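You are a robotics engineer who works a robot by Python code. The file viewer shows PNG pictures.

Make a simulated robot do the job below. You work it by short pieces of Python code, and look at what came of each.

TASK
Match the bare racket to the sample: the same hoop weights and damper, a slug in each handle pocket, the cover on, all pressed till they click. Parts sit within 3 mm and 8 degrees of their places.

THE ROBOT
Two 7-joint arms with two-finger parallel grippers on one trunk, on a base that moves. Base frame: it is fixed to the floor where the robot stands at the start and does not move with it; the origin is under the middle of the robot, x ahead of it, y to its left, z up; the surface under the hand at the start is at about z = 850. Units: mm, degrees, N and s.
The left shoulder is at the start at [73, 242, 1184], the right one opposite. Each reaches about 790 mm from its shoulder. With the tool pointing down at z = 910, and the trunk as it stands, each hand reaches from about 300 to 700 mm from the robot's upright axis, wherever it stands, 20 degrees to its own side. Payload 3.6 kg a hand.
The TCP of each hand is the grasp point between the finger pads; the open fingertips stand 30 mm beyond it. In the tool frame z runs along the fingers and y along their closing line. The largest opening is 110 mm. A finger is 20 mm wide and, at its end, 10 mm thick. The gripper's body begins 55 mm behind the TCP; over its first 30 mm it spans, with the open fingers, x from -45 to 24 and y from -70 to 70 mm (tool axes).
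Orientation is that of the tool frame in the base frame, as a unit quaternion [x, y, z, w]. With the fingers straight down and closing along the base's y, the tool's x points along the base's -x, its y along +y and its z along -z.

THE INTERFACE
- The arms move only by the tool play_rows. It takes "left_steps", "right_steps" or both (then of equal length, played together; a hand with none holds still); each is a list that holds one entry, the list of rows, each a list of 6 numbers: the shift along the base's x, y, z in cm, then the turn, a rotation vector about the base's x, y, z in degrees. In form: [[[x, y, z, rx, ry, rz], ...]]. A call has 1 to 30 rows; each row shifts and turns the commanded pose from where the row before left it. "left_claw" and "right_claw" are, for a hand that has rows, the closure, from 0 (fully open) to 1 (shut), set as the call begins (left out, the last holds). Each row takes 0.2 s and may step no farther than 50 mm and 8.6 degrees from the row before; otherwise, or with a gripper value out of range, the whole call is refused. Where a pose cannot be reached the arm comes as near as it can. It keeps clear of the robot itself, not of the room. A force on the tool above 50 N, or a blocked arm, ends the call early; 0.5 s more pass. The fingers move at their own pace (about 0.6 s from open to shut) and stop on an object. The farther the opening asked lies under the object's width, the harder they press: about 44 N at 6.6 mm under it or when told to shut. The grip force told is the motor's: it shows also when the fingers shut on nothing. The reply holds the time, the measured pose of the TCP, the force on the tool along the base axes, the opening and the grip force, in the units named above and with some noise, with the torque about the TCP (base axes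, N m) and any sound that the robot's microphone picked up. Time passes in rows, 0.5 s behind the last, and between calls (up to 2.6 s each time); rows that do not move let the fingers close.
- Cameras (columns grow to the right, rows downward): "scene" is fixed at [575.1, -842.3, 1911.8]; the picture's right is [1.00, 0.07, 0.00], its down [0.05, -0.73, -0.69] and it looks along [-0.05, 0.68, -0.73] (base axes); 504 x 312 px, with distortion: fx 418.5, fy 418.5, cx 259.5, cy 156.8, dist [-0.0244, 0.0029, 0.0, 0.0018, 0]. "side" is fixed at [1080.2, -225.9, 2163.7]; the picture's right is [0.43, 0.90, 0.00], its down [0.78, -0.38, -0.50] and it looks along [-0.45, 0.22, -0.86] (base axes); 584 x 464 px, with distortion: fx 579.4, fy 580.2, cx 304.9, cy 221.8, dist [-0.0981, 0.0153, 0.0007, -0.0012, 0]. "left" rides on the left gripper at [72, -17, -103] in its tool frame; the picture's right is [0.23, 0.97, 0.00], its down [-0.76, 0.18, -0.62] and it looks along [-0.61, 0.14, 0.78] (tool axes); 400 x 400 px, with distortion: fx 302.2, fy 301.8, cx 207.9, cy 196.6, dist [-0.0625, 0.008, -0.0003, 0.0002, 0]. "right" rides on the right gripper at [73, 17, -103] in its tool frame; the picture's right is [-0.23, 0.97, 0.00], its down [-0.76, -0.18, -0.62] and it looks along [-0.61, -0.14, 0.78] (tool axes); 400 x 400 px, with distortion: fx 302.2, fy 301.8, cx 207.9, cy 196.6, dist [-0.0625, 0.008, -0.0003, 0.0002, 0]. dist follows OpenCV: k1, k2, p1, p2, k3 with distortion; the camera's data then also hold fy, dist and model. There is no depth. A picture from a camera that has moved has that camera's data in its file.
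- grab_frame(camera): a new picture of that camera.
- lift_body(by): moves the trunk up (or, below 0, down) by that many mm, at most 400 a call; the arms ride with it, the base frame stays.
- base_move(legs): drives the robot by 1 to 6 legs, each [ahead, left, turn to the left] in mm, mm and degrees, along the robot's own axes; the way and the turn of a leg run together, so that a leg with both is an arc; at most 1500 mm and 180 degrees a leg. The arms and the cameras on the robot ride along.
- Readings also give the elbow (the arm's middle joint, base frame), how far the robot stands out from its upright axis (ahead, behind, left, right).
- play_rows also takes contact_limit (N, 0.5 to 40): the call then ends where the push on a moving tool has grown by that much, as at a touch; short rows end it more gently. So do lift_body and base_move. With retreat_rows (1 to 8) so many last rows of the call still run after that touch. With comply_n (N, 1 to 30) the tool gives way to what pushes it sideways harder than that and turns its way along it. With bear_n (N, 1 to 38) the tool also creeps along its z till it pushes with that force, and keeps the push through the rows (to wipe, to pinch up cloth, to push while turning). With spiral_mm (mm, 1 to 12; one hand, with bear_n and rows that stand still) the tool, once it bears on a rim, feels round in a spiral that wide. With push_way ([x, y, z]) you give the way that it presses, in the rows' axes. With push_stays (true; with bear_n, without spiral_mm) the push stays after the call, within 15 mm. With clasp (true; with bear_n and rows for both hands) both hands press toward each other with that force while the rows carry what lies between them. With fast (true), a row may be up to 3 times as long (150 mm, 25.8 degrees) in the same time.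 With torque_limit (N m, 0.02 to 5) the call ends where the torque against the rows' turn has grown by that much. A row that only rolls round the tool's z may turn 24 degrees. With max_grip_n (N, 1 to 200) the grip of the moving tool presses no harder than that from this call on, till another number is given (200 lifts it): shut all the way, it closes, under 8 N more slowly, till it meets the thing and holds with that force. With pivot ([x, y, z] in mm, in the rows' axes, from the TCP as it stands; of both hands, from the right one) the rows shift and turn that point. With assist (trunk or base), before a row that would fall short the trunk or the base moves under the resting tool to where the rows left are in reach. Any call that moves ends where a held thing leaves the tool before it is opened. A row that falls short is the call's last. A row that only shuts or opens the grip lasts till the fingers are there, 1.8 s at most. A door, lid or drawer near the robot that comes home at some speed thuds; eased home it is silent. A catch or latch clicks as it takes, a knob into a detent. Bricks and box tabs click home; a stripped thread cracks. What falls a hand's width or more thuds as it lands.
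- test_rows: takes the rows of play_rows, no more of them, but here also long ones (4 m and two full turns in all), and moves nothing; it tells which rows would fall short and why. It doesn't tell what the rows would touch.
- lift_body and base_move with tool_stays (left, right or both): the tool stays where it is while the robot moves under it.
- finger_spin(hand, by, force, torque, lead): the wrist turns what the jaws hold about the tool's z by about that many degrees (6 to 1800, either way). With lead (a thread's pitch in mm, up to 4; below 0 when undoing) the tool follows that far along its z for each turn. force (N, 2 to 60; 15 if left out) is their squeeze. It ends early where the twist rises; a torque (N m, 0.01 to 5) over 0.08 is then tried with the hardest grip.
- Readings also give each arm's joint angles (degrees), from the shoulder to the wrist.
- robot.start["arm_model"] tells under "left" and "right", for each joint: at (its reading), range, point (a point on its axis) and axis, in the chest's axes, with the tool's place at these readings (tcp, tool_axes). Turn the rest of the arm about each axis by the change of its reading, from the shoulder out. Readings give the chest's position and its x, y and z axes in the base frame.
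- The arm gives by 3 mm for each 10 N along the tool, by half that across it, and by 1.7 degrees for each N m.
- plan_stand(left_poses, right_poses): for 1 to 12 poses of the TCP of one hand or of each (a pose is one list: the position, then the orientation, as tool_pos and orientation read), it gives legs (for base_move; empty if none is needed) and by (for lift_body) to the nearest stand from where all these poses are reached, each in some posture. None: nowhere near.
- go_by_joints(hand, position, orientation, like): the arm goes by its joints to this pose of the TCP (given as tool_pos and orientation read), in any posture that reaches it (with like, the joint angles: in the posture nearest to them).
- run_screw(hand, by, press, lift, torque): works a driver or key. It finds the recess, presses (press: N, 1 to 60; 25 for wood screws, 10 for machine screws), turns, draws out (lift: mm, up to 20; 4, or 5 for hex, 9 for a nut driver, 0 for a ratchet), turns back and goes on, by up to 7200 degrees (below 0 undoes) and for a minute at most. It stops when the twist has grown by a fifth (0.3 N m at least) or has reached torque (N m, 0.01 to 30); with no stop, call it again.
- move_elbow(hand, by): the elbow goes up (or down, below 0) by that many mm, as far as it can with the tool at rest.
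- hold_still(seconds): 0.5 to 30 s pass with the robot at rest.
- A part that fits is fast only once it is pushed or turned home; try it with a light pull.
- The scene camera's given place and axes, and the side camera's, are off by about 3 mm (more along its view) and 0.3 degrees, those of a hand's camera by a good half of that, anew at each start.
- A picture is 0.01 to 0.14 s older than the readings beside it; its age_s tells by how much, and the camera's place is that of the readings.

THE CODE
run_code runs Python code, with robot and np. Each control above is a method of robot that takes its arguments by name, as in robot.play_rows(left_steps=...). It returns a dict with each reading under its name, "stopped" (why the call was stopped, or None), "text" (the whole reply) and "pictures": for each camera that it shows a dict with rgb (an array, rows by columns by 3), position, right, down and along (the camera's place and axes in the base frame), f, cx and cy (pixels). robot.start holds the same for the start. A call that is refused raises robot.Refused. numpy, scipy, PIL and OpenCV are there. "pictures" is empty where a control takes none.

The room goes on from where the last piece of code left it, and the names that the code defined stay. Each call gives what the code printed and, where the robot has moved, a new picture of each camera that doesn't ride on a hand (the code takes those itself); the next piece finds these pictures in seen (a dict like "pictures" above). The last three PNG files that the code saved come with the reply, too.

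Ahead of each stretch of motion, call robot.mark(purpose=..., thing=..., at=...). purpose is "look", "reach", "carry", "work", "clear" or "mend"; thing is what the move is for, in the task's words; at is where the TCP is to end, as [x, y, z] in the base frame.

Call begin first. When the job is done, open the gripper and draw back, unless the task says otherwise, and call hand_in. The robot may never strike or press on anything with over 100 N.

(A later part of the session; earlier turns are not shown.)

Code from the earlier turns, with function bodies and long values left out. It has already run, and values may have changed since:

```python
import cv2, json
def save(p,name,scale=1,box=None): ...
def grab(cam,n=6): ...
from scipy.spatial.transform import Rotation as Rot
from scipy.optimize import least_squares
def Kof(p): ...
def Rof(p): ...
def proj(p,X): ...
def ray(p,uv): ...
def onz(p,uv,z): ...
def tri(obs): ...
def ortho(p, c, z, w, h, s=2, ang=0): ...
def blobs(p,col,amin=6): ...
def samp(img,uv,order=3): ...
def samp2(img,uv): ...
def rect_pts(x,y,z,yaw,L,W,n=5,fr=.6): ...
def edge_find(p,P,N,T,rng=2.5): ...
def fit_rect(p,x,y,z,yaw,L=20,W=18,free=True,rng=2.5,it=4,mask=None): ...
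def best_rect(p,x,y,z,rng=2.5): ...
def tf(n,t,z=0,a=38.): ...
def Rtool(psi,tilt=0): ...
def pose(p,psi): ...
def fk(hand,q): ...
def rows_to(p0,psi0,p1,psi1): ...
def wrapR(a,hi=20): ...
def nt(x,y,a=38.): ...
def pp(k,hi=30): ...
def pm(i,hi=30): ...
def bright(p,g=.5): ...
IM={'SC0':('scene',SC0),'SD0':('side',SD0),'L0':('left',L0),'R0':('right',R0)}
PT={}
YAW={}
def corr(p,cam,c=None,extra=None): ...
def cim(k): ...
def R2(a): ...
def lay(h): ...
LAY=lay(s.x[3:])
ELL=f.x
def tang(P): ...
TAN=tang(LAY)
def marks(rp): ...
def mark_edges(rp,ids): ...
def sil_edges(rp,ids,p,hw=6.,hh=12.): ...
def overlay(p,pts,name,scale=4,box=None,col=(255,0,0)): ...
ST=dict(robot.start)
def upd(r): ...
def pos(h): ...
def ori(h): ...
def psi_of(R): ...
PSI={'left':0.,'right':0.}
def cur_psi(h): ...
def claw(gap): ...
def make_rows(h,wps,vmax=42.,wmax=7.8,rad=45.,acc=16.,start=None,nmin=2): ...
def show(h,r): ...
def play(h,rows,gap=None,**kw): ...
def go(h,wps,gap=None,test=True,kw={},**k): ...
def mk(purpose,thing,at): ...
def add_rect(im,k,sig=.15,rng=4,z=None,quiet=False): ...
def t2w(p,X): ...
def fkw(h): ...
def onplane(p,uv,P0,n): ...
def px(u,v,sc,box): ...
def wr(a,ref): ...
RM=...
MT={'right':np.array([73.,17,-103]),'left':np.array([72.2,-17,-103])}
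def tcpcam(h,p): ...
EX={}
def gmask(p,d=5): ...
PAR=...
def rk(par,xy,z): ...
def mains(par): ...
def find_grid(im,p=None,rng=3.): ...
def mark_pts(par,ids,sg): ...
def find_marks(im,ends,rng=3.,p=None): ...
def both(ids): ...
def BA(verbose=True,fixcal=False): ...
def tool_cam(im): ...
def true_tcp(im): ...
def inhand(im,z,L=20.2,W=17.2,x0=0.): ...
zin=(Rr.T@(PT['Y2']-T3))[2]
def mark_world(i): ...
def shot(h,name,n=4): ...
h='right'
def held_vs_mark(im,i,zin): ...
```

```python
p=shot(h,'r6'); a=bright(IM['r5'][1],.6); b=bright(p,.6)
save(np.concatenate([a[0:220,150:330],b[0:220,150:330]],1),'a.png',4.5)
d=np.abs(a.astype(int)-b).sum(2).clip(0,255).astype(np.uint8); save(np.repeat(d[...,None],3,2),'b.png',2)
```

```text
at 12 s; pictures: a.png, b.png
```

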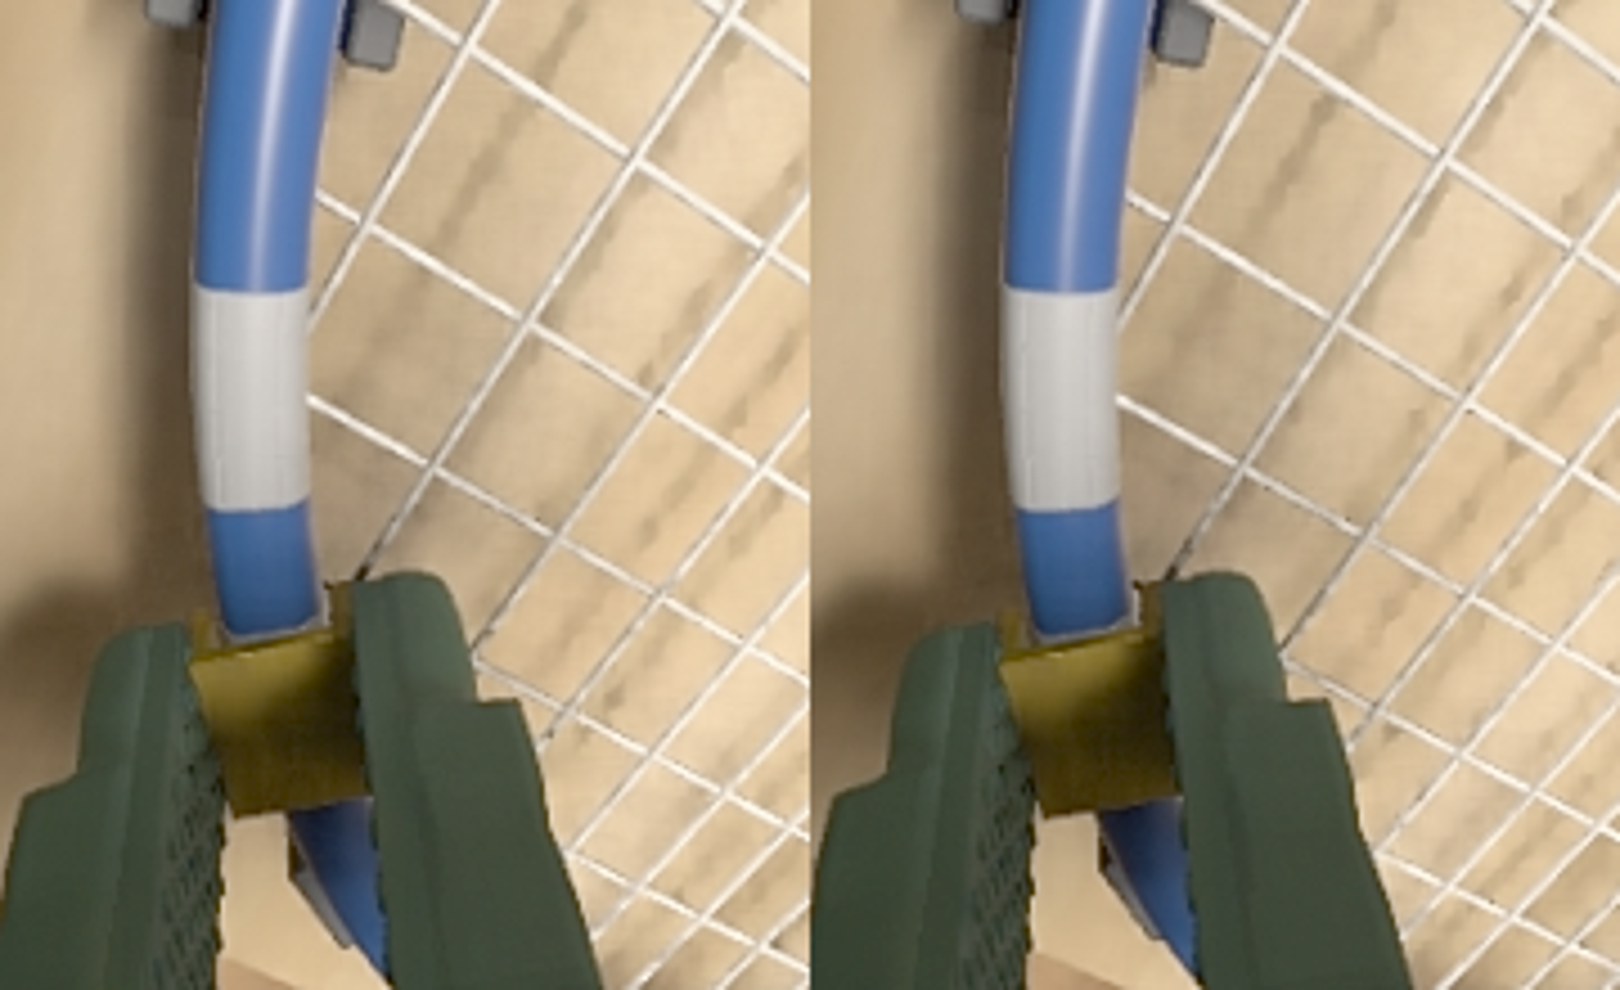

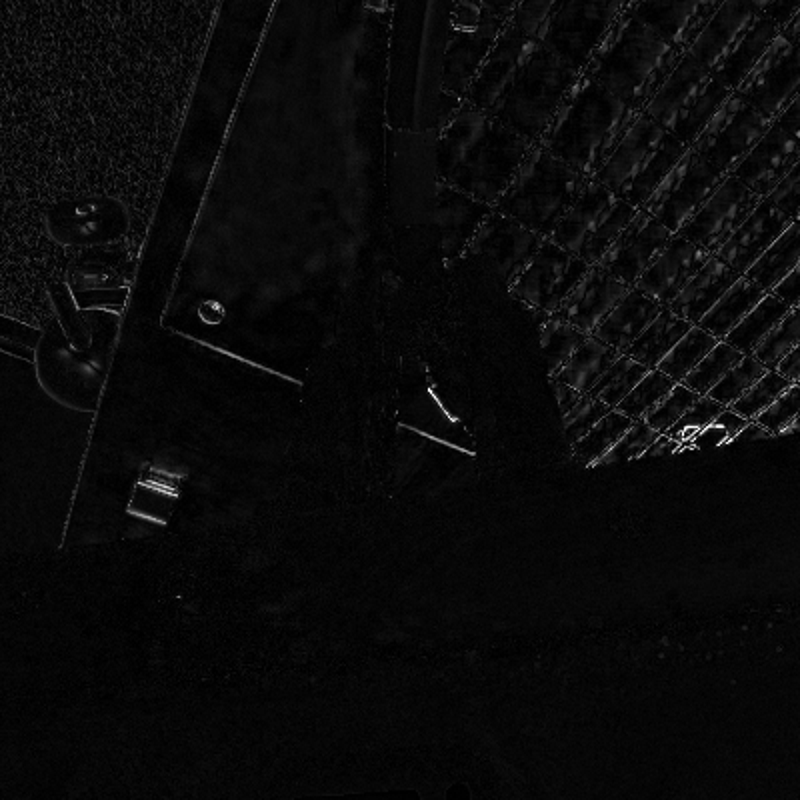

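```python
pa,pb=IM['r5'][1],IM['r6'][1]; ga=cv2.cvtColor(bright(pa,.6),cv2.COLOR_RGB2GRAY); gb=cv2.cvtColor(bright(pb,.6),cv2.COLOR_RGB2GRAY)
fe=[((105,156),857),((81,162),856),((78,244),861),((232,8),893),((188,3),893),((43,103),150),((38,140),350),((40,176),500),((30,147),500),((44,138),350),((64,256),861),((88,243),861)]
u0=np.array([f[0] for f in fe],np.float32); u1,ok,er=cv2.calcOpticalFlowPyrLK(ga,gb,u0,None,winSize=(13,13),maxLevel=1)
print(np.c_[u0,u1-u0])
ca=cim('r5'); X=np.array([onz(ca,np.array(f[0],float),f[1]) for f in fe])
def rs(x): return (proj(corr(ca,'right',np.zeros(6),x),X)-u1).ravel()
s=least_squares(rs,np.zeros(6),loss='soft_l1',f_scale=.1); print(s.x,s.fun, np.sqrt(np.diag(np.linalg.inv(s.jac.T@s.jac)))*.07)
print('tcp shift',s.x[:3]+np.cross(np.radians(s.x[3:]),pa['tcp']-ca['position']),'reading',pb['tcp']-pa['tcp'],'cam given',pb['pos_given']-pa['pos_given'],Rot.from_matrix(Rof(pb).T@Rof(pa)).as_rotvec(degrees=True))
```

```text
[[105.   156.     0.79  -1.13]
 [ 81.   162.     0.74  -0.64]
 [ 78.   244.     0.67  -1.44]
 [232.     8.     0.06  -0.59]
 [188.     3.    -0.24  -0.87]
 [ 43.   103.     0.95  -0.46]
 [ 38.   140.     0.94  -0.53]
 [ 40.   176.     0.74  -0.43]
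 [ 30.   147.     0.82  -0.56]
 [ 44.   138.     1.46  -0.64]
 [ 64.   256.     1.34  -1.52]
 [ 88.   243.     0.78  -1.42]]
[ 0.12  0.33  1.1  -0.14 -0.01 -0.06] [-0.09 -0.03  0.09 -0.53  0.15  0.06 -0.3  -0.14  0.29  0.21 -0.04  0.01 -0.   -0.01  0.2  -0.23  0.16 -0.06 -0.54  0.1  -0.45  0.12 -0.01  0.05] [0.06 0.09 0.1  0.01 0.03 0.03]
tcp shift [0.12 0.01 1.18] reading [-0.2  1.4  2.7] cam given [-0.7  0.3  1.2] [-0.15  0.02 -0.02]
at 12 s; pictures: none, as the robot has not moved
```

```python
CMD={'right':np.array([405.2,-62.25,933.4,-8.5]),'left':np.array([400.9,207.25,1104.4,0.])}
LOG=[]
def play(h,rows,gap=None,free=True,**kw):
    if gap is not None: kw[h+'_claw']=claw(gap)
    r=upd(robot.play_rows(**{h+'_steps':[rows]},**kw)); s=np.sum(rows,0); CMD[h]=CMD[h]+np.r_[s[:3]*10,s[5]]; PSI[h]=CMD[h][3]
    e=pos(h)-CMD[h][:3]; F=np.array(r[h+'_contact_force'])
    if r['stopped']:
        CMD[h]=np.r_[pos(h)-F*[.15,.15,.3],cur_psi(h)]
    elif free and np.linalg.norm(F)<2.5 and np.abs(s[:3]).sum()>2:
        LOG.append((h,CMD[h].copy(),e.copy())); CMD[h][:3]+=.2*e
    lean=(ori(h)*Rtool(cur_psi(h)).inv()).as_rotvec(degrees=True)
    extra=[l for l in r['text'].split('\n') if not l.startswith(('left','right','time','trunk','robot x','stands','chest'))]
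    print('t%.1f'%r['time'],h,pos(h),'err',np.round(e,1),'psi %.1f'%cur_psi(h),'lean',np.round(lean[:2],1),'F',F,'gap',r[h+'_finger_gap'],'|',r['stopped'],extra)
    return r
def go(h,wps,gap=None,test=True,kw={},pre=0,**k):
    rows=[[0.]*6]*pre+make_rows(h,wps,start=CMD[h],**k)
    if test:
        t=robot.test_rows(**{h+'_steps':[rows]})['text']
        if 'every row is in reach' not in t: raise Exception(t)
    return play(h,rows,gap,**kw)
def tcpcam(h,p):
    p.setdefault('pos_given',p['position'].copy()); p['R']=Rof(p).T@RM[h]; p.setdefault('tcp_read',p['tcp'].copy())
    p['tcp']=(p['tcp_read']+p['pos_given']-p['R']@MT[h])/2; p['position']=p['tcp']+p['R']@MT[h]; p['sig']=[.6,.6,.6,.06,.06,.06]
for k,(hh,p) in IM.items():
    if hh in MT: tcpcam(hh,p)
sd=BA()
h='right'
r=play(h,[[0,0,-.1,0,0,0]]*2,free=False)
mk('clear','yellow hoop weight',CMD[h]); r=play(h,[[0.]*6],gap=36)
def reach(h,k,thing,ref,zc=968,gap=36,zg=883,via=[],X=None,yaw=None,**kw):
    X=PT[k] if X is None else X; ps=wr(YAW[k] if yaw is None else yaw,ref); c=CMD[h]; mk('reach',thing,[X[0],X[1],zg])
    w=([[c[0],c[1],zc,c[3]]] if c[2]<zc-5 else [])+via+[[X[0],X[1],zc,ps],[X[0],X[1],zg,ps]]
    return go(h,w,gap=gap,**kw)
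r=reach(h,'Y1','yellow hoop weight',-50)
p=shot(h,'r7'); save(bright(p,.7),'a.png',2)
```

```text
scene [-0.81  2.37 -3.4  -0.16  0.16  0.05] [2.14 2.18 2.22 0.09 0.1  0.11]
side [-0.36  0.31 -0.95 -0.01  0.01 -0.04] [2.39 2.34 2.15 0.1  0.1  0.09]
left [ 2.03  0.99  1.06 -0.01  0.05 -0.14] [0.96 1.11 1.23 0.12 0.12 0.1 ]
right [-1.85 -1.34 -1.95  0.12 -0.07  0.01] [0.67 0.96 1.08 0.09 0.1  0.09]
{'RP': (array([387.37,  96.61,  39.14]), array([0.7 , 0.64, 0.1 ])), 'zstr': (array([894.36]), array([1.41])), 'zb': (array([905.25]), array([1.43])), 'hw': (array([6.]), array([1.])), 'ml': (array([10.71]), array([0.06])), 'zt': (array([860.56]), array([1.46])), 'zs': (array([876.18]), array([1.5]))}
{'L0': 0.23, 'R0': 0.53, 'SC0': 0.49, 'SD0': 0.52, 'r1': 0.16, 'r2': 0.15, 'r4': 0.24, 'r5': 0.38}
t12.8 right [404.8 -61.9 932.1] err [-0.4  0.4  0.7] psi -8.5 lean [ 0.1 -0.2] F [ 0.6 -0.3  1.9] gap 17.0 | None []
t13.3 right [404.2 -60.8 931.7] err [-1.   1.5  0.3] psi -8.5 lean [ 0.1 -0.2] F [ 0.9  1.1 -0.9] gap 35.9 | None []
t15.8 right [ 477.  -218.3  884. ] err [0.8 0.3 1. ] psi -50.2 lean [ 0.2 -0.1] F [ 1.6  0.1 -0.3] gap 35.9 | None []
at 16 s; pictures: scene, side, a.png
```

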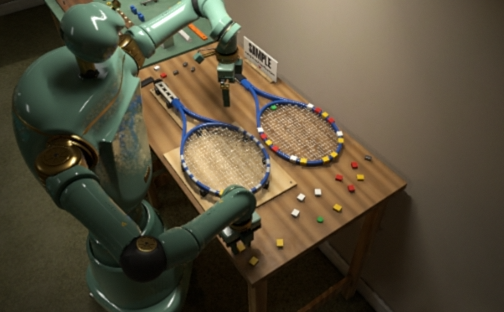

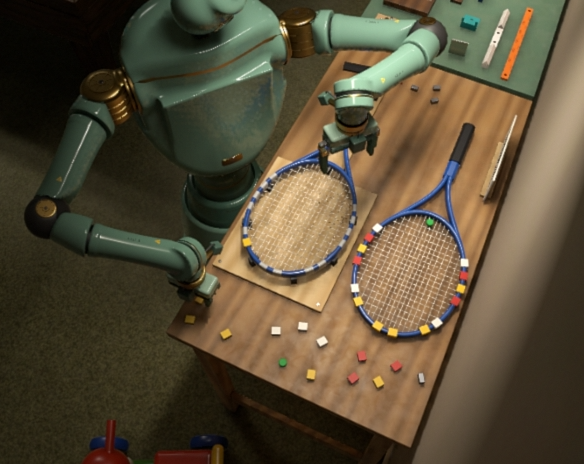

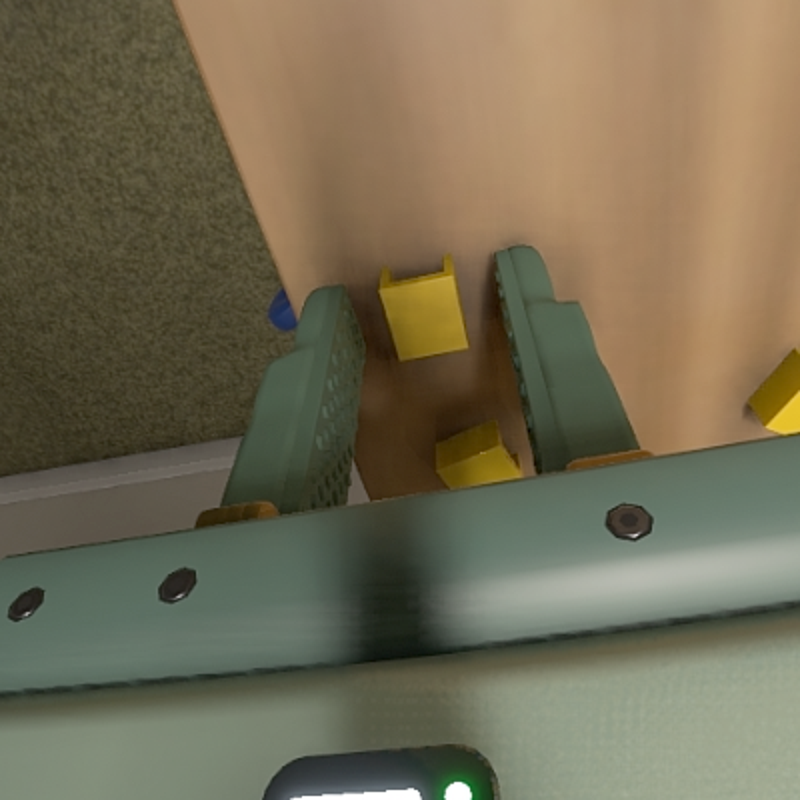

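```python
def grip(h,thing):
    r=play(h,[[0.]*6],gap=0); ZIN[h]=CMD[h][2]-PAR['zt'][0]; return r
ZIN={}; NS=[7]
def nshot(h,n=4):
    NS[0]+=1; k=h[0]+str(NS[0]); shot(h,k,n); return k
def solve_im(im,sig=[2,2,2,.08,.08,.08]):
    h,p=IM[im]; EX[im]=np.zeros(6)
    for it in range(2):
        g=find_grid(im,rng=4 if it==0 else 2.5)
        if len(g)<4: print('few grid points'); return
        X=rk(PAR,np.c_[mains(PAR)[g[:,0].astype(int)],PAR['CR'][g[:,1].astype(int)]],PAR['zstr'])
        s=least_squares(lambda e:np.r_[((proj(corr(p,h,None,e),X)-g[:,2:4])/.3).ravel(),e/sig],EX[im],loss='soft_l1'); EX[im]=s.x
    print('image offset',EX[im],'rms',np.sqrt(np.mean(s.fun[:-6]**2))*.3)
def carry(h,i,thing,ref,zc=968,via=[],xin=0.,**kw):
    Mw,a=mark_world(i); ps=wr(a,ref); c=CMD[h]; zs=Mw[2]+2+ZIN[h]; mk('carry',thing,[Mw[0],Mw[1],zs])
    r=go(h,[[c[0],c[1],zc,c[3]]]+via+[[Mw[0],Mw[1],zc,ps],[Mw[0],Mw[1],zs+18,ps]],rad=40,**kw)
    return aim(h,i)
def aim(h,i,im=None):
    im=nshot(h) if im is None else im; solve_im(im); T,R=true_tcp(im); x,o=inhand(im,ZIN[h],21.2,x0=-.5); Mw,a=mark_world(i)
    Wc=T+R@[x,YIN[h],ZIN[h]]; d=Mw+[0,0,1.8]-Wc; dps=wr(a-psi_of(Rot.from_matrix(R)),0)
    print('in hand x %.2f len %.2f skew %.1f %.1f'%(x,o[0][0]-o[1][0],o[0][1],o[1][1]),'move',d,'turn %.1f'%dps)
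    p=cim(im); t=tool_cam(im); q=dict(p); q['rgb']=bright(p,.6); nb=[j for j in(i-1,i,i+1) if 0<=j<14]
    Wp=np.array([[x+xx,YIN[h]+y,ZIN[h]+z] for xx,z in((-10.6,0),(10.6,0),(10.6,12)) for y in(-8.7,8.7)])
    overlay(q,[proj(t,Wp),proj(p,mark_pts(PAR,np.repeat(nb,2),[-1,1]*len(nb))),proj(p,sil_edges(np.r_[PAR['RP'],PAR['zb']],nb,p)[0])],'a.png',4,(130,30,290,210))
    AIM[h]=(i,d,dps,im); return d
YIN={'right':0.,'left':0.}; AIM={}
def press(h,thing,over=2.5,limit=16):
    i,d,dps,im=AIM[h]; assert np.hypot(*d[:2])<5 and -23<d[2]<-12,d
    mk('work',thing,CMD[h][:3]+d); dz=d[2]-over
    rows=[[d[0]/20,d[1]/20,-.3,0,0,dps/2]]*2+[[0,0,(dz+6+4)/20,0,0,0]]*2+[[0,0,-.2,0,0,0]]*2
    r=play(h,rows,contact_limit=limit,free=False); return 'snap' in r['text'] or 'click' in r['text']
grip(h,'yellow hoop weight'); carry(h,2,'yellow hoop weight',-50)
```

```text
t16.3 right [ 477.4 -218.2  884.5] err [1.  0.3 1.3] psi -50.2 lean [ 0.2 -0.1] F [ 0.2 -0.4 -0.5] gap 17.2 | None []
t19.1 right [286.3  14.5 948.2] err [-0.2 -0.1  0.3] psi -52.1 lean [ 0.1 -0.4] F [ 0.4 -0.3  0. ] gap 16.7 | None []
r8 grid 43 / 43 shift [-0.01 -1.57] sd [0.1  0.05]
r8 grid 43 / 43 shift [-0.    0.01] sd [0.07 0.06]
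image offset [-0.83  1.54 -0.24 -0.09  0.01 -0.06] rms 0.1070975517387172
in hand x -1.30 len 23.27 skew -1.0 -18.8 move [  0.4    0.11 -18.09] turn -0.1
at 19 s; pictures: scene, side, a.png
```

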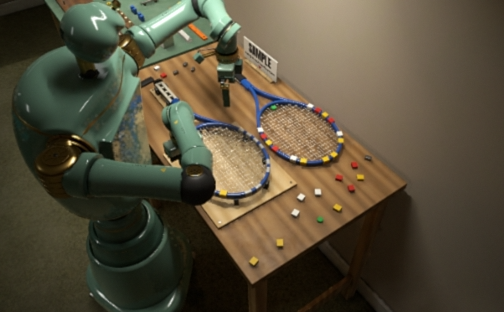

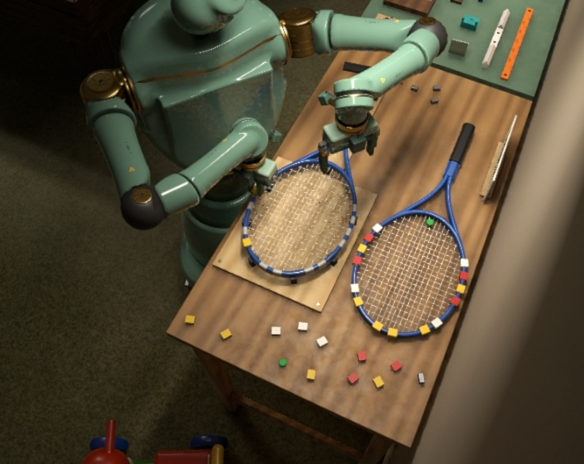

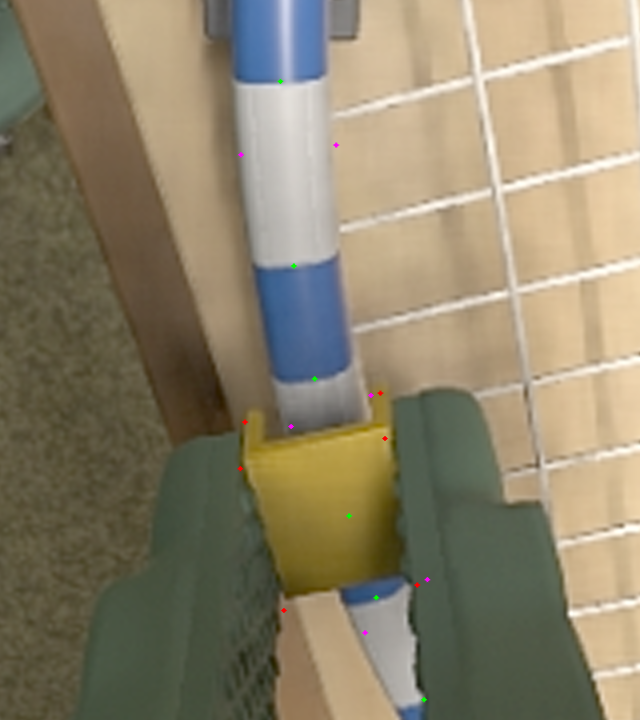

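```python
XIN={}
def pre_inhand(h,im,z,yaw0=0.,L=21,W=17.7):
    t=tool_cam(im); v,e,E=fit_rect(t,0,0,z,yaw0,L,W,True,5); v,e,E=fit_rect(t,v[0],v[1],z,v[2],L,W,True,2)
    print('before grip: x %.2f y %.2f yaw %.1f L %.2f W %.2f rms %.2f'%(*v,e)); XIN[h]=v[0]; return v,e
def hoop_local(i,s):
    P=LAY[i]; t=TAN[i]; n=np.array([-t[1],t[0]]); n*=np.sign(n@(np.array([0,ELL[2]])-P))
    a,b=ELL[:2]; kap=1/(a*a*b*b)*((P[0]/a**2)**2+((P[1]-ELL[2])/b**2)**2)**-1.5
    s=np.asarray(s,float)[:,None]; T=t+n*kap*s; T/=np.linalg.norm(T,axis=1)[:,None]
    return P+t*s+n*kap*s*s/2,T
def hoop_lateral(im,i,ss=(13,15,17,19,21)):
    p=cim(im); Mw,a=mark_world(i); e=np.r_[R2(a)[:,0],0]; f=np.array([-e[1],e[0],0]); sg=np.sign((p['position']-Mw)@e)
    P2,T2=hoop_local(i,sg*np.array(ss)); Cn=rk(PAR,P2,PAR['zstr']); Tn=np.c_[T2@R2(PAR['RP'][2]).T,np.zeros(len(ss))]; out=[];pts=[]
    for c,ee in zip(Cn,Tn):
        ff=np.array([-ee[1],ee[0],0]); n=np.cross(c-p['position'],ee); n/=np.linalg.norm(n); n*=np.sign(n@ff); o=[]
        for s_ in(1,-1):
            aa,bb=s_*n@ff,s_*n[2]; d=np.hypot(6.1*aa,11*bb); P=c+ff*6.1**2*aa/d+np.array([0,0,121*bb/d])
            E,nn,st=edge_find(p,P[None],(s_*n)[None],ee[None],3); o.append((onz(p,E[0],P[2])-P)@ff); pts.append(E[0])
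        out.append(o)
    out=np.array(out); m=np.median(out,0)
    P=Mw+sg*e*PAR['ml'][0]-[0,0,.3]; E,nn,st=edge_find(p,P[None],(sg*e)[None],f[None],3); al=(onz(p,E[0],P[2])-P)@e; pts.append(E[0])
    print('hoop outline offsets',m,'mark end along %.2f'%al); return m,al,e,f,np.array(pts)
def aim(h,i,im=None):
    im=nshot(h) if im is None else im; solve_im(im); T,R=true_tcp(im); x=XIN[h]; Mw,a=mark_world(i)
    m,al,e,f,pts=hoop_lateral(im,i)
    if abs(m[0]-m[1])<1.2 and abs(m.mean())<1.5: Mw=Mw+f*m.mean()
    if abs(al)<1.5: Mw=Mw+e*al*.5
    Wc=T+R@[x,YIN[h],ZIN[h]]; d=Mw+[0,0,1.8]-Wc; dps=wr(a-psi_of(Rot.from_matrix(R)),0)
    print('move',d,'turn %.1f'%dps)
    p=cim(im); t=tool_cam(im); q=dict(p); q['rgb']=bright(p,.6); nb=[j for j in(i-1,i,i+1) if 0<=j<14]
    Wp=np.array([[x+xx,YIN[h]+y,ZIN[h]+z] for xx,z in((-10.5,0),(10.5,0),(10.5,12)) for y in(-8.7,8.7)])
    overlay(q,[proj(t,Wp),proj(p,mark_pts(PAR,np.repeat(nb,2),[-1,1]*len(nb))),pts],'a.png',4,(130,30,290,210))
    AIM[h]=(i,d,dps,im); return d
for k in('r2',): pre_inhand('right',k,24.6)
pre_inhand('right','r7',ZIN['right']); hoop_lateral('r4',5); d=aim('right',2,'r8')
```

```text
before grip: x -2.38 y 0.99 yaw -0.9 L 21.01 W 17.81 rms 0.10
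before grip: x 0.60 y 0.08 yaw 0.5 L 22.10 W 17.69 rms 0.08
hoop outline offsets [-1.17  0.4 ] mark end along 0.14
r8 grid 43 / 43 shift [-0.01 -1.57] sd [0.1  0.05]
r8 grid 43 / 43 shift [-0.    0.01] sd [0.07 0.06]
image offset [-0.83  1.54 -0.24 -0.09  0.01 -0.06] rms 0.1070975517387172
hoop outline offsets [-1.26 -0.46] mark end along 0.28
move [  0.97  -2.04 -18.08] turn -0.1
at 19 s; pictures: a.png
```

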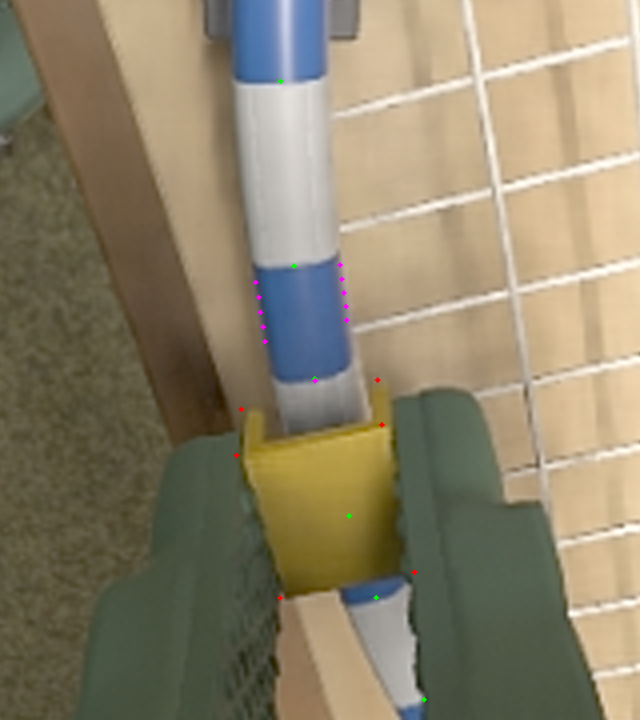

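```python
t=tool_cam('r3'); print(onz(t,np.array([px(434,470,7,(130,80)),px(687,425,7,(130,80))]),24.6))
t=tool_cam('r8'); print(onz(t,np.array([px(243,456,4,(130,30)),px(391,425,4,(130,30))]),ZIN['right']))
def legs_y(im,x,z):
    t=tool_cam(im); o=[]
    for sg in(1,-1):
        P=np.c_[np.full(4,x+10.5),np.full(4,sg*6.7),z+np.array([5,6.5,8,9.5])]; E,n,st=edge_find(t,P,np.tile([0,sg,0.],(4,1)),np.tile([0,0,1.],(4,1)),3)
        o.append(np.median([onplane(t,u,P[0],np.array([1.,0,0]))[1] for u in E]))
    return o
print(legs_y('r3',-2.4,24.6),legs_y('r4',-2.4,24.6),legs_y('r8',0,ZIN['right']))
```

```text
[[ 8.03 -8.16 24.6 ]
 [ 7.46  9.38 24.6 ]]
[[10.78 -7.92 22.64]
 [10.78  9.75 22.64]]
[np.float64(7.513452708561758), np.float64(-7.316046616874335)] [np.float64(7.469747608939771), np.float64(-5.736619930988894)] [np.float64(7.369196936108234), np.float64(-6.960693865212001)]
at 19 s; pictures: none, as the robot has not moved
```

```python
YREF={'right':('r8',proj(tool_cam('r8'),np.array([10.7,.75,22.6])),22.6)}
def yin(h):
    if h not in YREF: return 0.
    im,uv,z=YREF[h]; return onz(tool_cam(im),uv,z)[1]
def pre_inhand(h,im,z,yaw0=0.,L=21,W=17.7):
    t=tool_cam(im); v,e,E=fit_rect(t,0,yin(h),z,yaw0,L,W,True,5); v,e,E=fit_rect(t,v[0],v[1],z,v[2],L,W,True,2)
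    XIN[h]=v[0]-v[3]/2+L/2; print('before grip: x %.2f y %.2f yaw %.1f L %.2f W %.2f rms %.2f'%(XIN[h],v[1]-yin(h),*v[2:],e)); return v,e
def aim(h,i,im=None):
    im=nshot(h) if im is None else im; solve_im(im); T,R=true_tcp(im); x=XIN[h]; Mw,a=mark_world(i); y=yin(h)
    m,al,e,f,pts=hoop_lateral(im,i); k=np.sign((cim(im)['position']-Mw)@f)   # the side that the camera sees
    lat=m.mean()+k*min(abs(m[0]-m[1])/2,.6)*(m[0]<m[1])
    if abs(m[0]-m[1])<2.2 and abs(lat)<1.5: Mw=Mw+f*lat*.7
    if abs(al)<1.5: Mw=Mw+e*al*.5
    Wc=T+R@[x,y,ZIN[h]]; d=Mw+[0,0,1.8]-Wc; dps=wr(a-psi_of(Rot.from_matrix(R)),0)
    print('lat %.2f'%lat,'move',d,'turn %.1f'%dps)
    p=cim(im); t=tool_cam(im); q=dict(p); q['rgb']=bright(p,.6); nb=[j for j in(i-1,i,i+1) if 0<=j<14]
    Wp=np.array([[x+xx,y+yy,ZIN[h]+z] for xx,z in((-10.5,0),(10.5,0),(10.5,12)) for yy in(-8.7,8.7)])
    overlay(q,[proj(t,Wp),proj(p,mark_pts(PAR,np.repeat(nb,2),[-1,1]*len(nb))),pts],'a.png',4,(130,30,290,210))
    AIM[h]=(i,d,dps,im); return d
def seated(h,name='b.png'):
    i=AIM[h][0]; im=nshot(h); solve_im(im); T,R=true_tcp(im); Mw,a=mark_world(i); d=T+R@[XIN[h],yin(h),ZIN[h]]-Mw; e=R2(a).T@d[:2]
    print('seated: along %.2f across %.2f up %.2f yaw %.1f'%(e[0],e[1],d[2],wr(psi_of(Rot.from_matrix(R))-a,0)))
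    save(bright(IM[im][1],.6),name,3,(130,60,290,210))
pre_inhand('right','r7',ZIN['right']); d=aim('right',2,'r8')
print(press('right','yellow hoop weight')); seated('right')
```

```text
before grip: x 0.05 y -0.66 yaw 0.5 L 22.10 W 17.70 rms 0.08
r8 grid 43 / 43 shift [-0.01 -1.57] sd [0.1  0.05]
r8 grid 43 / 43 shift [-0.    0.01] sd [0.07 0.06]
image offset [-0.83  1.54 -0.24 -0.09  0.01 -0.06] rms 0.1070975517387172
hoop outline offsets [-1.26 -0.46] mark end along 0.28
lat -0.46 move [  0.47  -1.73 -18.09] turn -0.1
t20.5 right [287.3  13.7 932.2] err [0.3 0.9 4.8] psi -52.0 lean [ 0.2 -0.4] F [-1.8  2.6 10.2] gap 16.7 | None ['heard: snap']
True
r9 grid 33 / 33 shift [ 0.92 -1.78] sd [0.15 0.06]
r9 grid 32 / 32 shift [0.01 0.  ] sd [0.07 0.07]
image offset [-1.58  1.12 -0.43 -0.07 -0.02 -0.13] rms 0.13132726117475513
seated: along -0.51 across -0.56 up 4.17 yaw 0.1
at 21 s; pictures: scene, side, a.png, b.png
```

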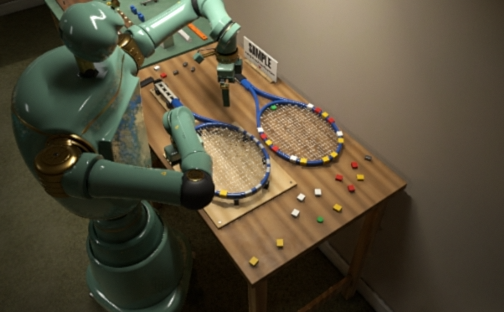

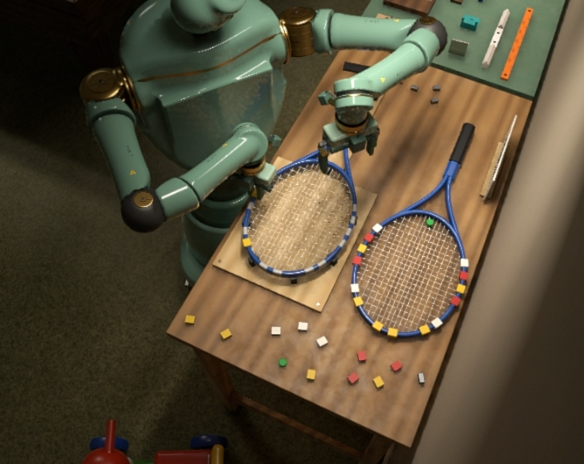

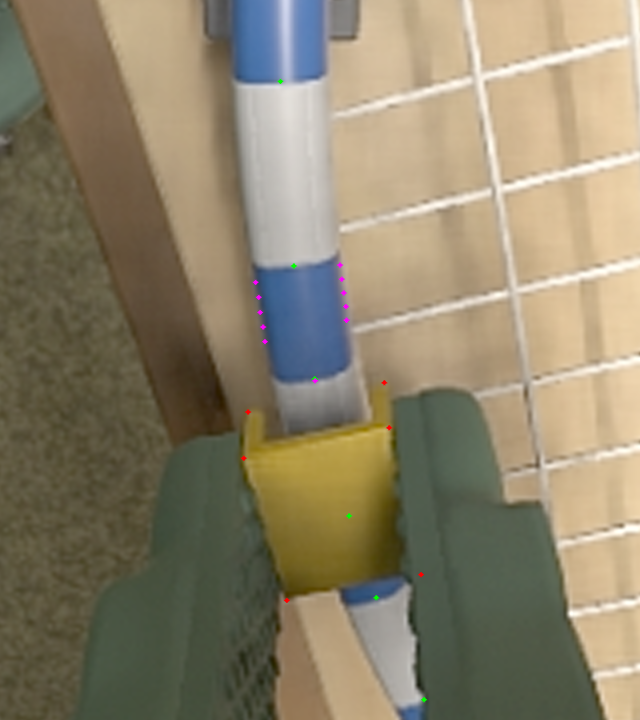

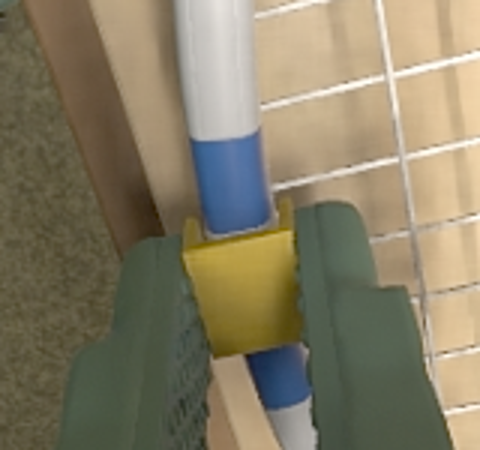

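```python
def release(h,thing,gap=36,up=3.):
    mk('clear',thing,CMD[h][:3]+[0,0,up]); return play(h,[[0,0,up/10,0,0,0],[0.]*6],gap=gap,free=False)
def pick(h,k,thing,ref,**kw):
    reach(h,k,thing,ref,**kw); im=nshot(h); v,e=pre_inhand(h,im,CMD[h][2]-PAR['zt'][0])
    save(bright(IM[im][1],.6),'c.png',2.5,(130,90,290,220))
    assert abs(v[0])<4 and abs(v[1])<5 and abs(v[2])<10 and v[3]>v[4]+1.5 and e<.5
    r=grip(h,thing); assert 15<r[h+'_finger_gap']<19
h='right'; Y='yellow hoop weight'
release(h,Y); pick(h,'Y4',Y,-90); carry(h,7,Y,-130)
```

```text
t21.0 right [287.9  12.  929.9] err [ 0.9 -0.8 -0.5] psi -52.1 lean [ 0.3 -0.2] F [0.2 0.  0.4] gap 35.9 | None []
t24.1 right [ 586.8 -195.1  883.8] err [-0.2  0.3  0.8] psi -83.8 lean [-0.2 -0.3] F [-0.4 -0.4  0.2] gap 35.9 | None []
before grip: x 1.19 y -1.25 yaw -0.3 L 20.82 W 17.81 rms 0.13
t24.7 right [ 587.3 -194.9  883.4] err [0.3 0.4 0.2] psi -83.8 lean [-0.1 -0.3] F [-0.8  0.6  1. ] gap 17.0 | None []
t27.2 right [510.9 -25.7 948.1] err [-0.2 -0.   0.2] psi -129.7 lean [-0.3  0. ] F [-0.7  0.9  0. ] gap 17.0 | None []
r11 grid 70 / 70 shift [-0.98 -1.1 ] sd [0.27 0.14]
r11 grid 72 / 72 shift [ 0.01 -0.01] sd [0.11 0.09]
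image offset [-0.29  0.17 -0.35  0.24 -0.01 -0.27] rms 0.12446768026982433
hoop outline offsets [0.5  0.45] mark end along -0.55
lat 0.47 move [ -0.74  -1.13 -17.69] turn -0.3
at 27 s; pictures: scene, side, c.png, a.png
```

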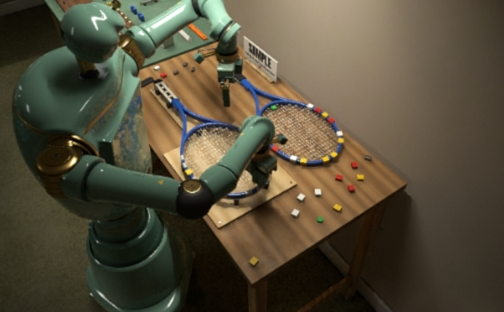

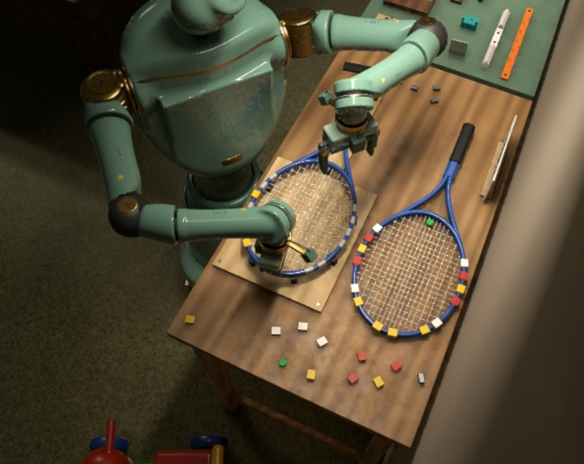

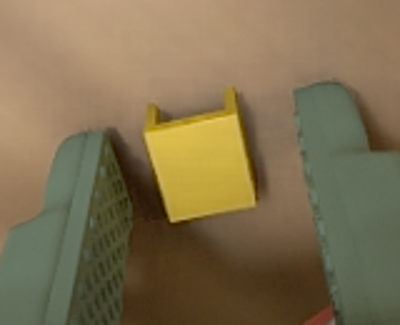

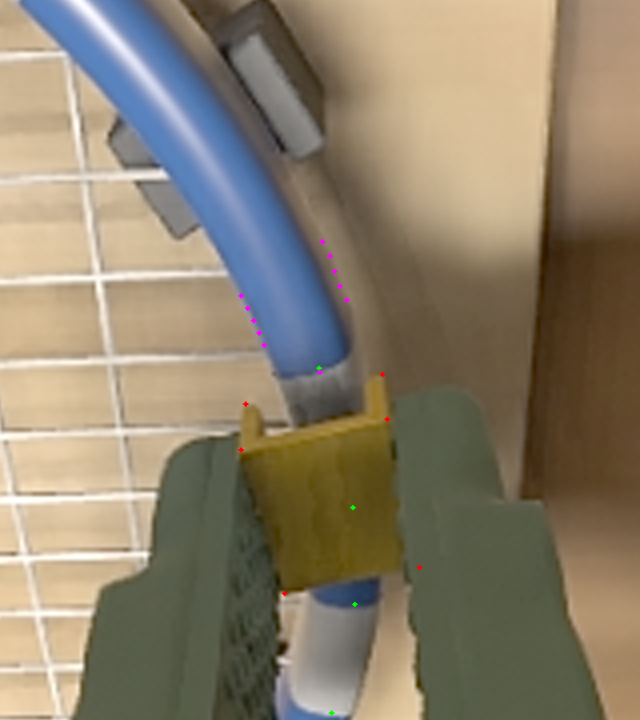

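```python
ok=press(h,Y,over=2.); seated(h)
if ok:
    release(h,Y); pick(h,'Y3',Y,-120); carry(h,6,Y,-150)
```

```text
t28.6 right [510.6 -26.7 930.7] err [0.3 0.1 2.5] psi -130.1 lean [-0.3 -0.2] F [ 0.9 -1.4  6.5] gap 17.1 | None ['heard: snap']
r12 grid 54 / 54 shift [-0.64 -2.07] sd [0.11 0.23]
r12 grid 55 / 55 shift [ 0.01 -0.01] sd [0.1 0.1]
image offset [-0.64  0.93  0.42  0.25 -0.04 -0.21] rms 0.14815082551838007
seated: along -0.09 across 0.48 up 3.11 yaw -0.3
t29.1 right [509.5 -26.5 929.8] err [-0.8  0.3 -1.4] psi -130.1 lean [-0.3 -0.2] F [ 0.3 -0.4 -0.6] gap 35.9 | None []
t31.5 right [ 515.4 -262.2  883.5] err [-0.7 -2.3  0.5] psi -123.0 lean [-0.4 -0.1] F [-0.7  0.9 -0.9] gap 35.9 | None []
before grip: x 1.71 y -0.26 yaw -0.1 L 21.05 W 17.89 rms 0.11
t32.1 right [ 515.4 -260.2  883.4] err [-0.6  0.2  0.3] psi -123.0 lean [-0.4 -0.1] F [0.3 0.2 0.2] gap 17.0 | None []
t34.7 right [482.4 -48.5 947.7] err [ 0.5  0.9 -0.1] psi -151.3 lean [-0.2 -0.2] F [ 0.2 -1.1  0.2] gap 17.0 | None []
r14 grid 70 / 70 shift [-0.05 -0.64] sd [0.21 0.13]
r14 grid 71 / 71 shift [-0. -0.] sd [0.06 0.11]
image offset [-0.79 -0.42 -0.86  0.27  0.04 -0.17] rms 0.11113207132517315
hoop outline offsets [0.97 0.65] mark end along -0.29
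lat 0.81 move [ -1.61  -1.49 -16.65] turn -0.1
at 35 s; pictures: scene, side, b.png, c.png, a.png
```

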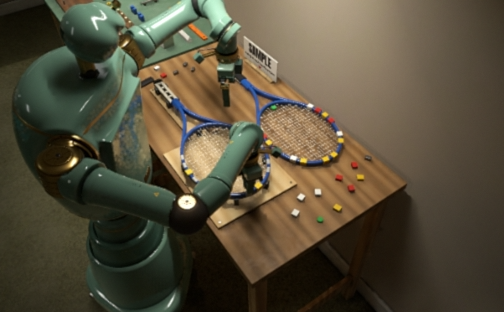

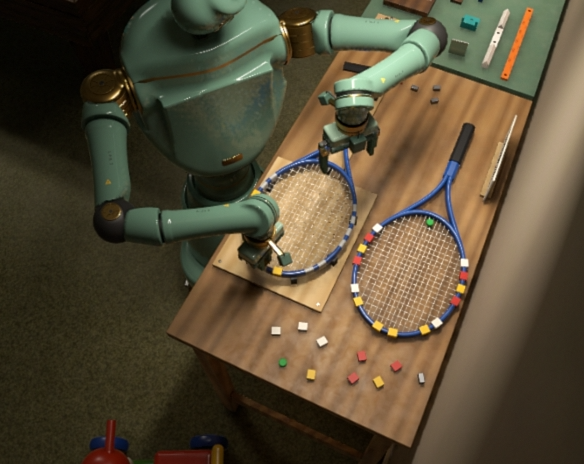

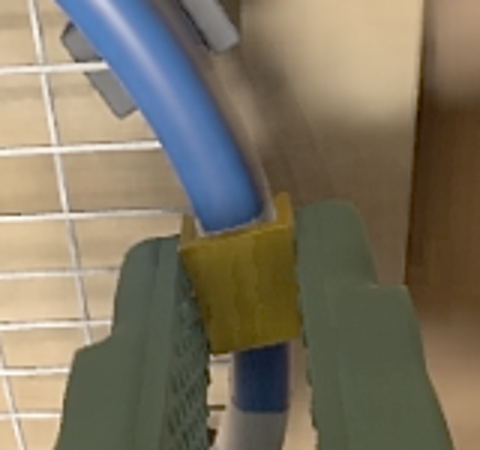

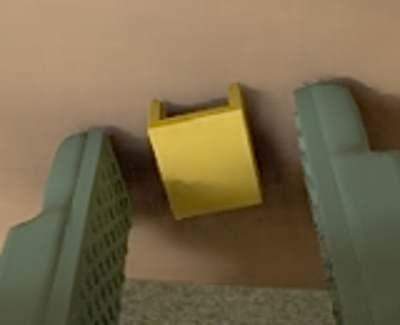

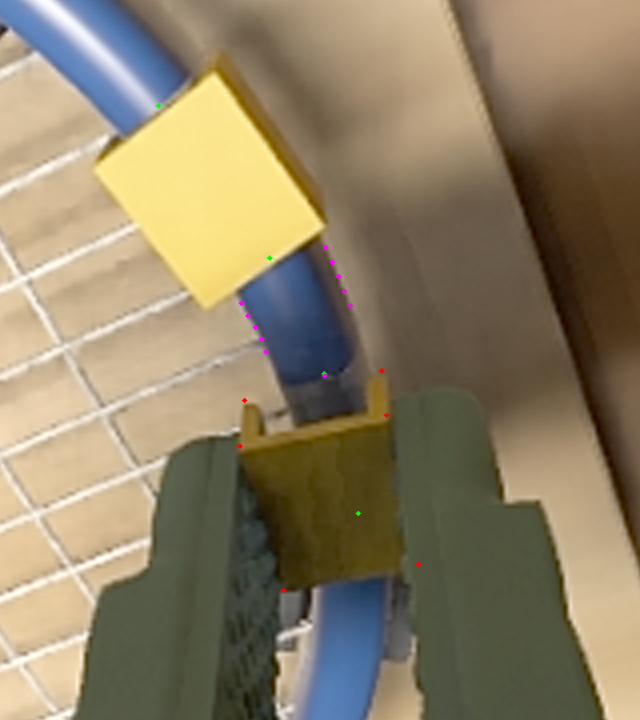

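```python
Wt='white hoop weight'; Rd='red hoop weight'
ok=press(h,Y,over=2.); seated(h)
if ok:
    release(h,Y); pick(h,'W2',Wt,-120); carry(h,4,Wt,-20)
```

```text
t36.2 right [480.4 -50.5 930.9] err [-0.   0.2  1.8] psi -151.4 lean [-0.3 -0.3] F [ 1.  -0.5  4. ] gap 17.0 | None ['heard: snap']
r15 grid 58 / 58 shift [-0.48 -1.34] sd [0.13 0.22]
r15 grid 58 / 58 shift [-0. -0.] sd [0.05 0.11]
image offset [-0.61  0.05 -0.28  0.33  0.01 -0.23] rms 0.13058771348397571
seated: along -0.00 across 0.57 up 2.72 yaw 0.2
t36.7 right [480.8 -51.2 933.1] err [ 0.4 -0.5  1. ] psi -151.4 lean [-0.3 -0.3] F [ 0.  -0.1 -0.6] gap 35.9 | None []
t38.9 right [631.6 -86.3 878.4] err [ 1.  -0.8 -4.6] psi -115.9 lean [-0.4 -0.2] F [-0.5 -0.5  0. ] gap 35.9 | None []
before grip: x -1.53 y -0.94 yaw 0.9 L 22.72 W 18.49 rms 0.22
t39.5 right [630.5 -87.  880.7] err [-0.3 -1.3 -1.4] psi -115.9 lean [-0.4 -0.1] F [-0.6  0.1 -0.7] gap 16.8 | None []
t43.3 right [375.  -52.8 947.5] err [1.1 0.  0.7] psi -20.7 lean [ 0.2 -0. ] F [-0.2  0.4 -0.4] gap 16.6 | None []
r17 grid 44 / 44 shift [ 0.43 -0.19] sd [0.08 0.06]
r17 grid 44 / 44 shift [0.01 0.02] sd [0.07 0.06]
image offset [-0.4   0.04  0.03 -0.04  0.02 -0.02] rms 0.12874364509116912
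hoop outline offsets [-1.13  0.5 ] mark end along 0.09
lat 0.29 move [ -1.24  -0.73 -19.84] turn -0.1
at 43 s; pictures: scene, side, b.png, c.png, a.png
```

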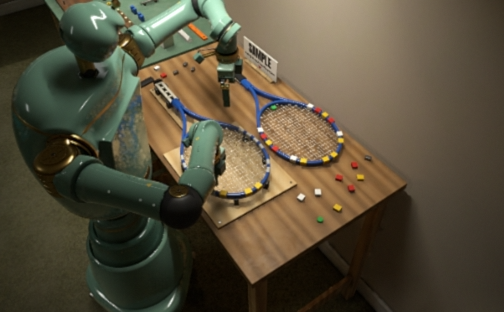

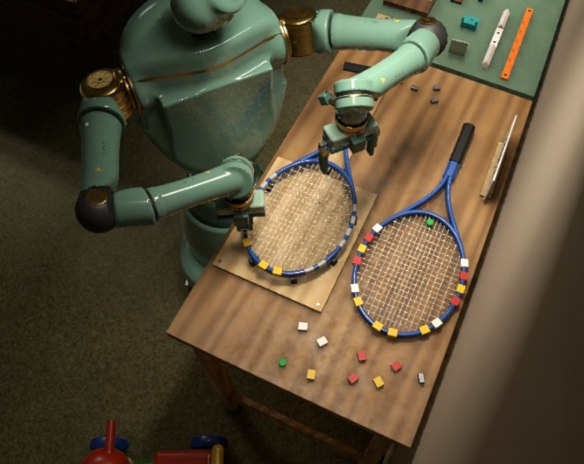

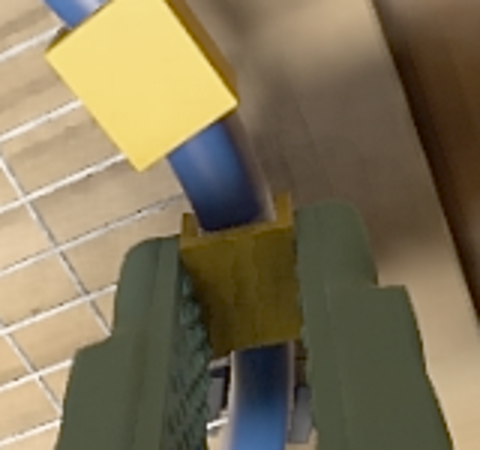

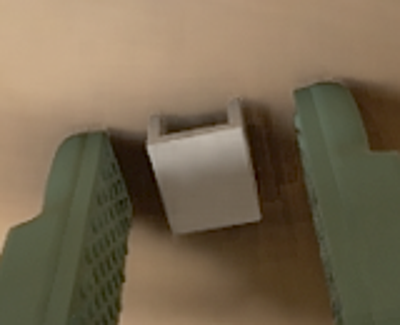

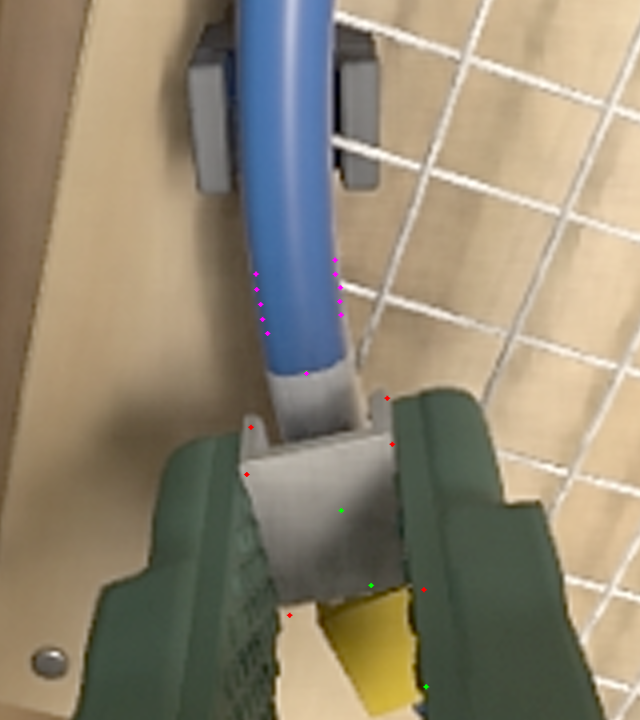

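```python
def far_edge(h,im,z,x0,rng=5,ys=np.linspace(-6,4,9)):
    t=tool_cam(im); n=len(ys); x=x0-10.5
    for r_ in(rng,2):
        P=np.c_[np.full(n,x),ys+yin(h),np.full(n,z)]; E,nn,st=edge_find(t,P,np.tile([-1,0,0.],(n,1)),np.tile([0,1.,0],(n,1)),r_); Q=onz(t,E,z)[:,0]; x=np.median(Q)
    print('far edge x',x+10.5,Q+10.5); return x+10.5
print(ZIN, ST['chest position'],ST['trunk travel left (down, up)'])
ZIN[h]=21.0; XIN[h]=far_edge(h,'r17',ZIN[h],-.5); aim(h,4,'r17')
ok=press(h,Wt,over=1.5); seated(h)
```

```text
{'right': np.float64(21.522502555806227)} [52.9, 0.8, 1188.7] [-300.0, 463.0]
far edge x -0.8922104500324082 [ 0.01 -1.17 -0.76 -0.89 -0.02 -1.75 -0.49 -1.25 -0.99]
r17 grid 44 / 44 shift [ 0.43 -0.19] sd [0.08 0.06]
r17 grid 44 / 44 shift [0.01 0.02] sd [0.07 0.06]
image offset [-0.4   0.04  0.03 -0.04  0.02 -0.02] rms 0.12874364509116912
hoop outline offsets [-1.13  0.5 ] mark end along 0.09
lat 0.29 move [ -0.65  -0.96 -20.36] turn -0.1
t44.9 right [373.9 -53.6 928.4] err [0.4 0.2 3.3] psi -20.9 lean [ 0.2 -0.2] F [-1.5 -1.7  6.6] gap 16.6 | None ['heard: snap']
r18 grid 31 / 32 shift [-0.26  0.06] sd [0.08 0.07]
r18 grid 32 / 33 shift [0.02 0.01] sd [0.08 0.07]
image offset [ 0.29  0.23  0.05 -0.05  0.01  0.01] rms 0.149595230085572
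seated: along 1.35 across -0.16 up 2.17 yaw 0.1
at 45 s; pictures: scene, side, a.png, b.png
```

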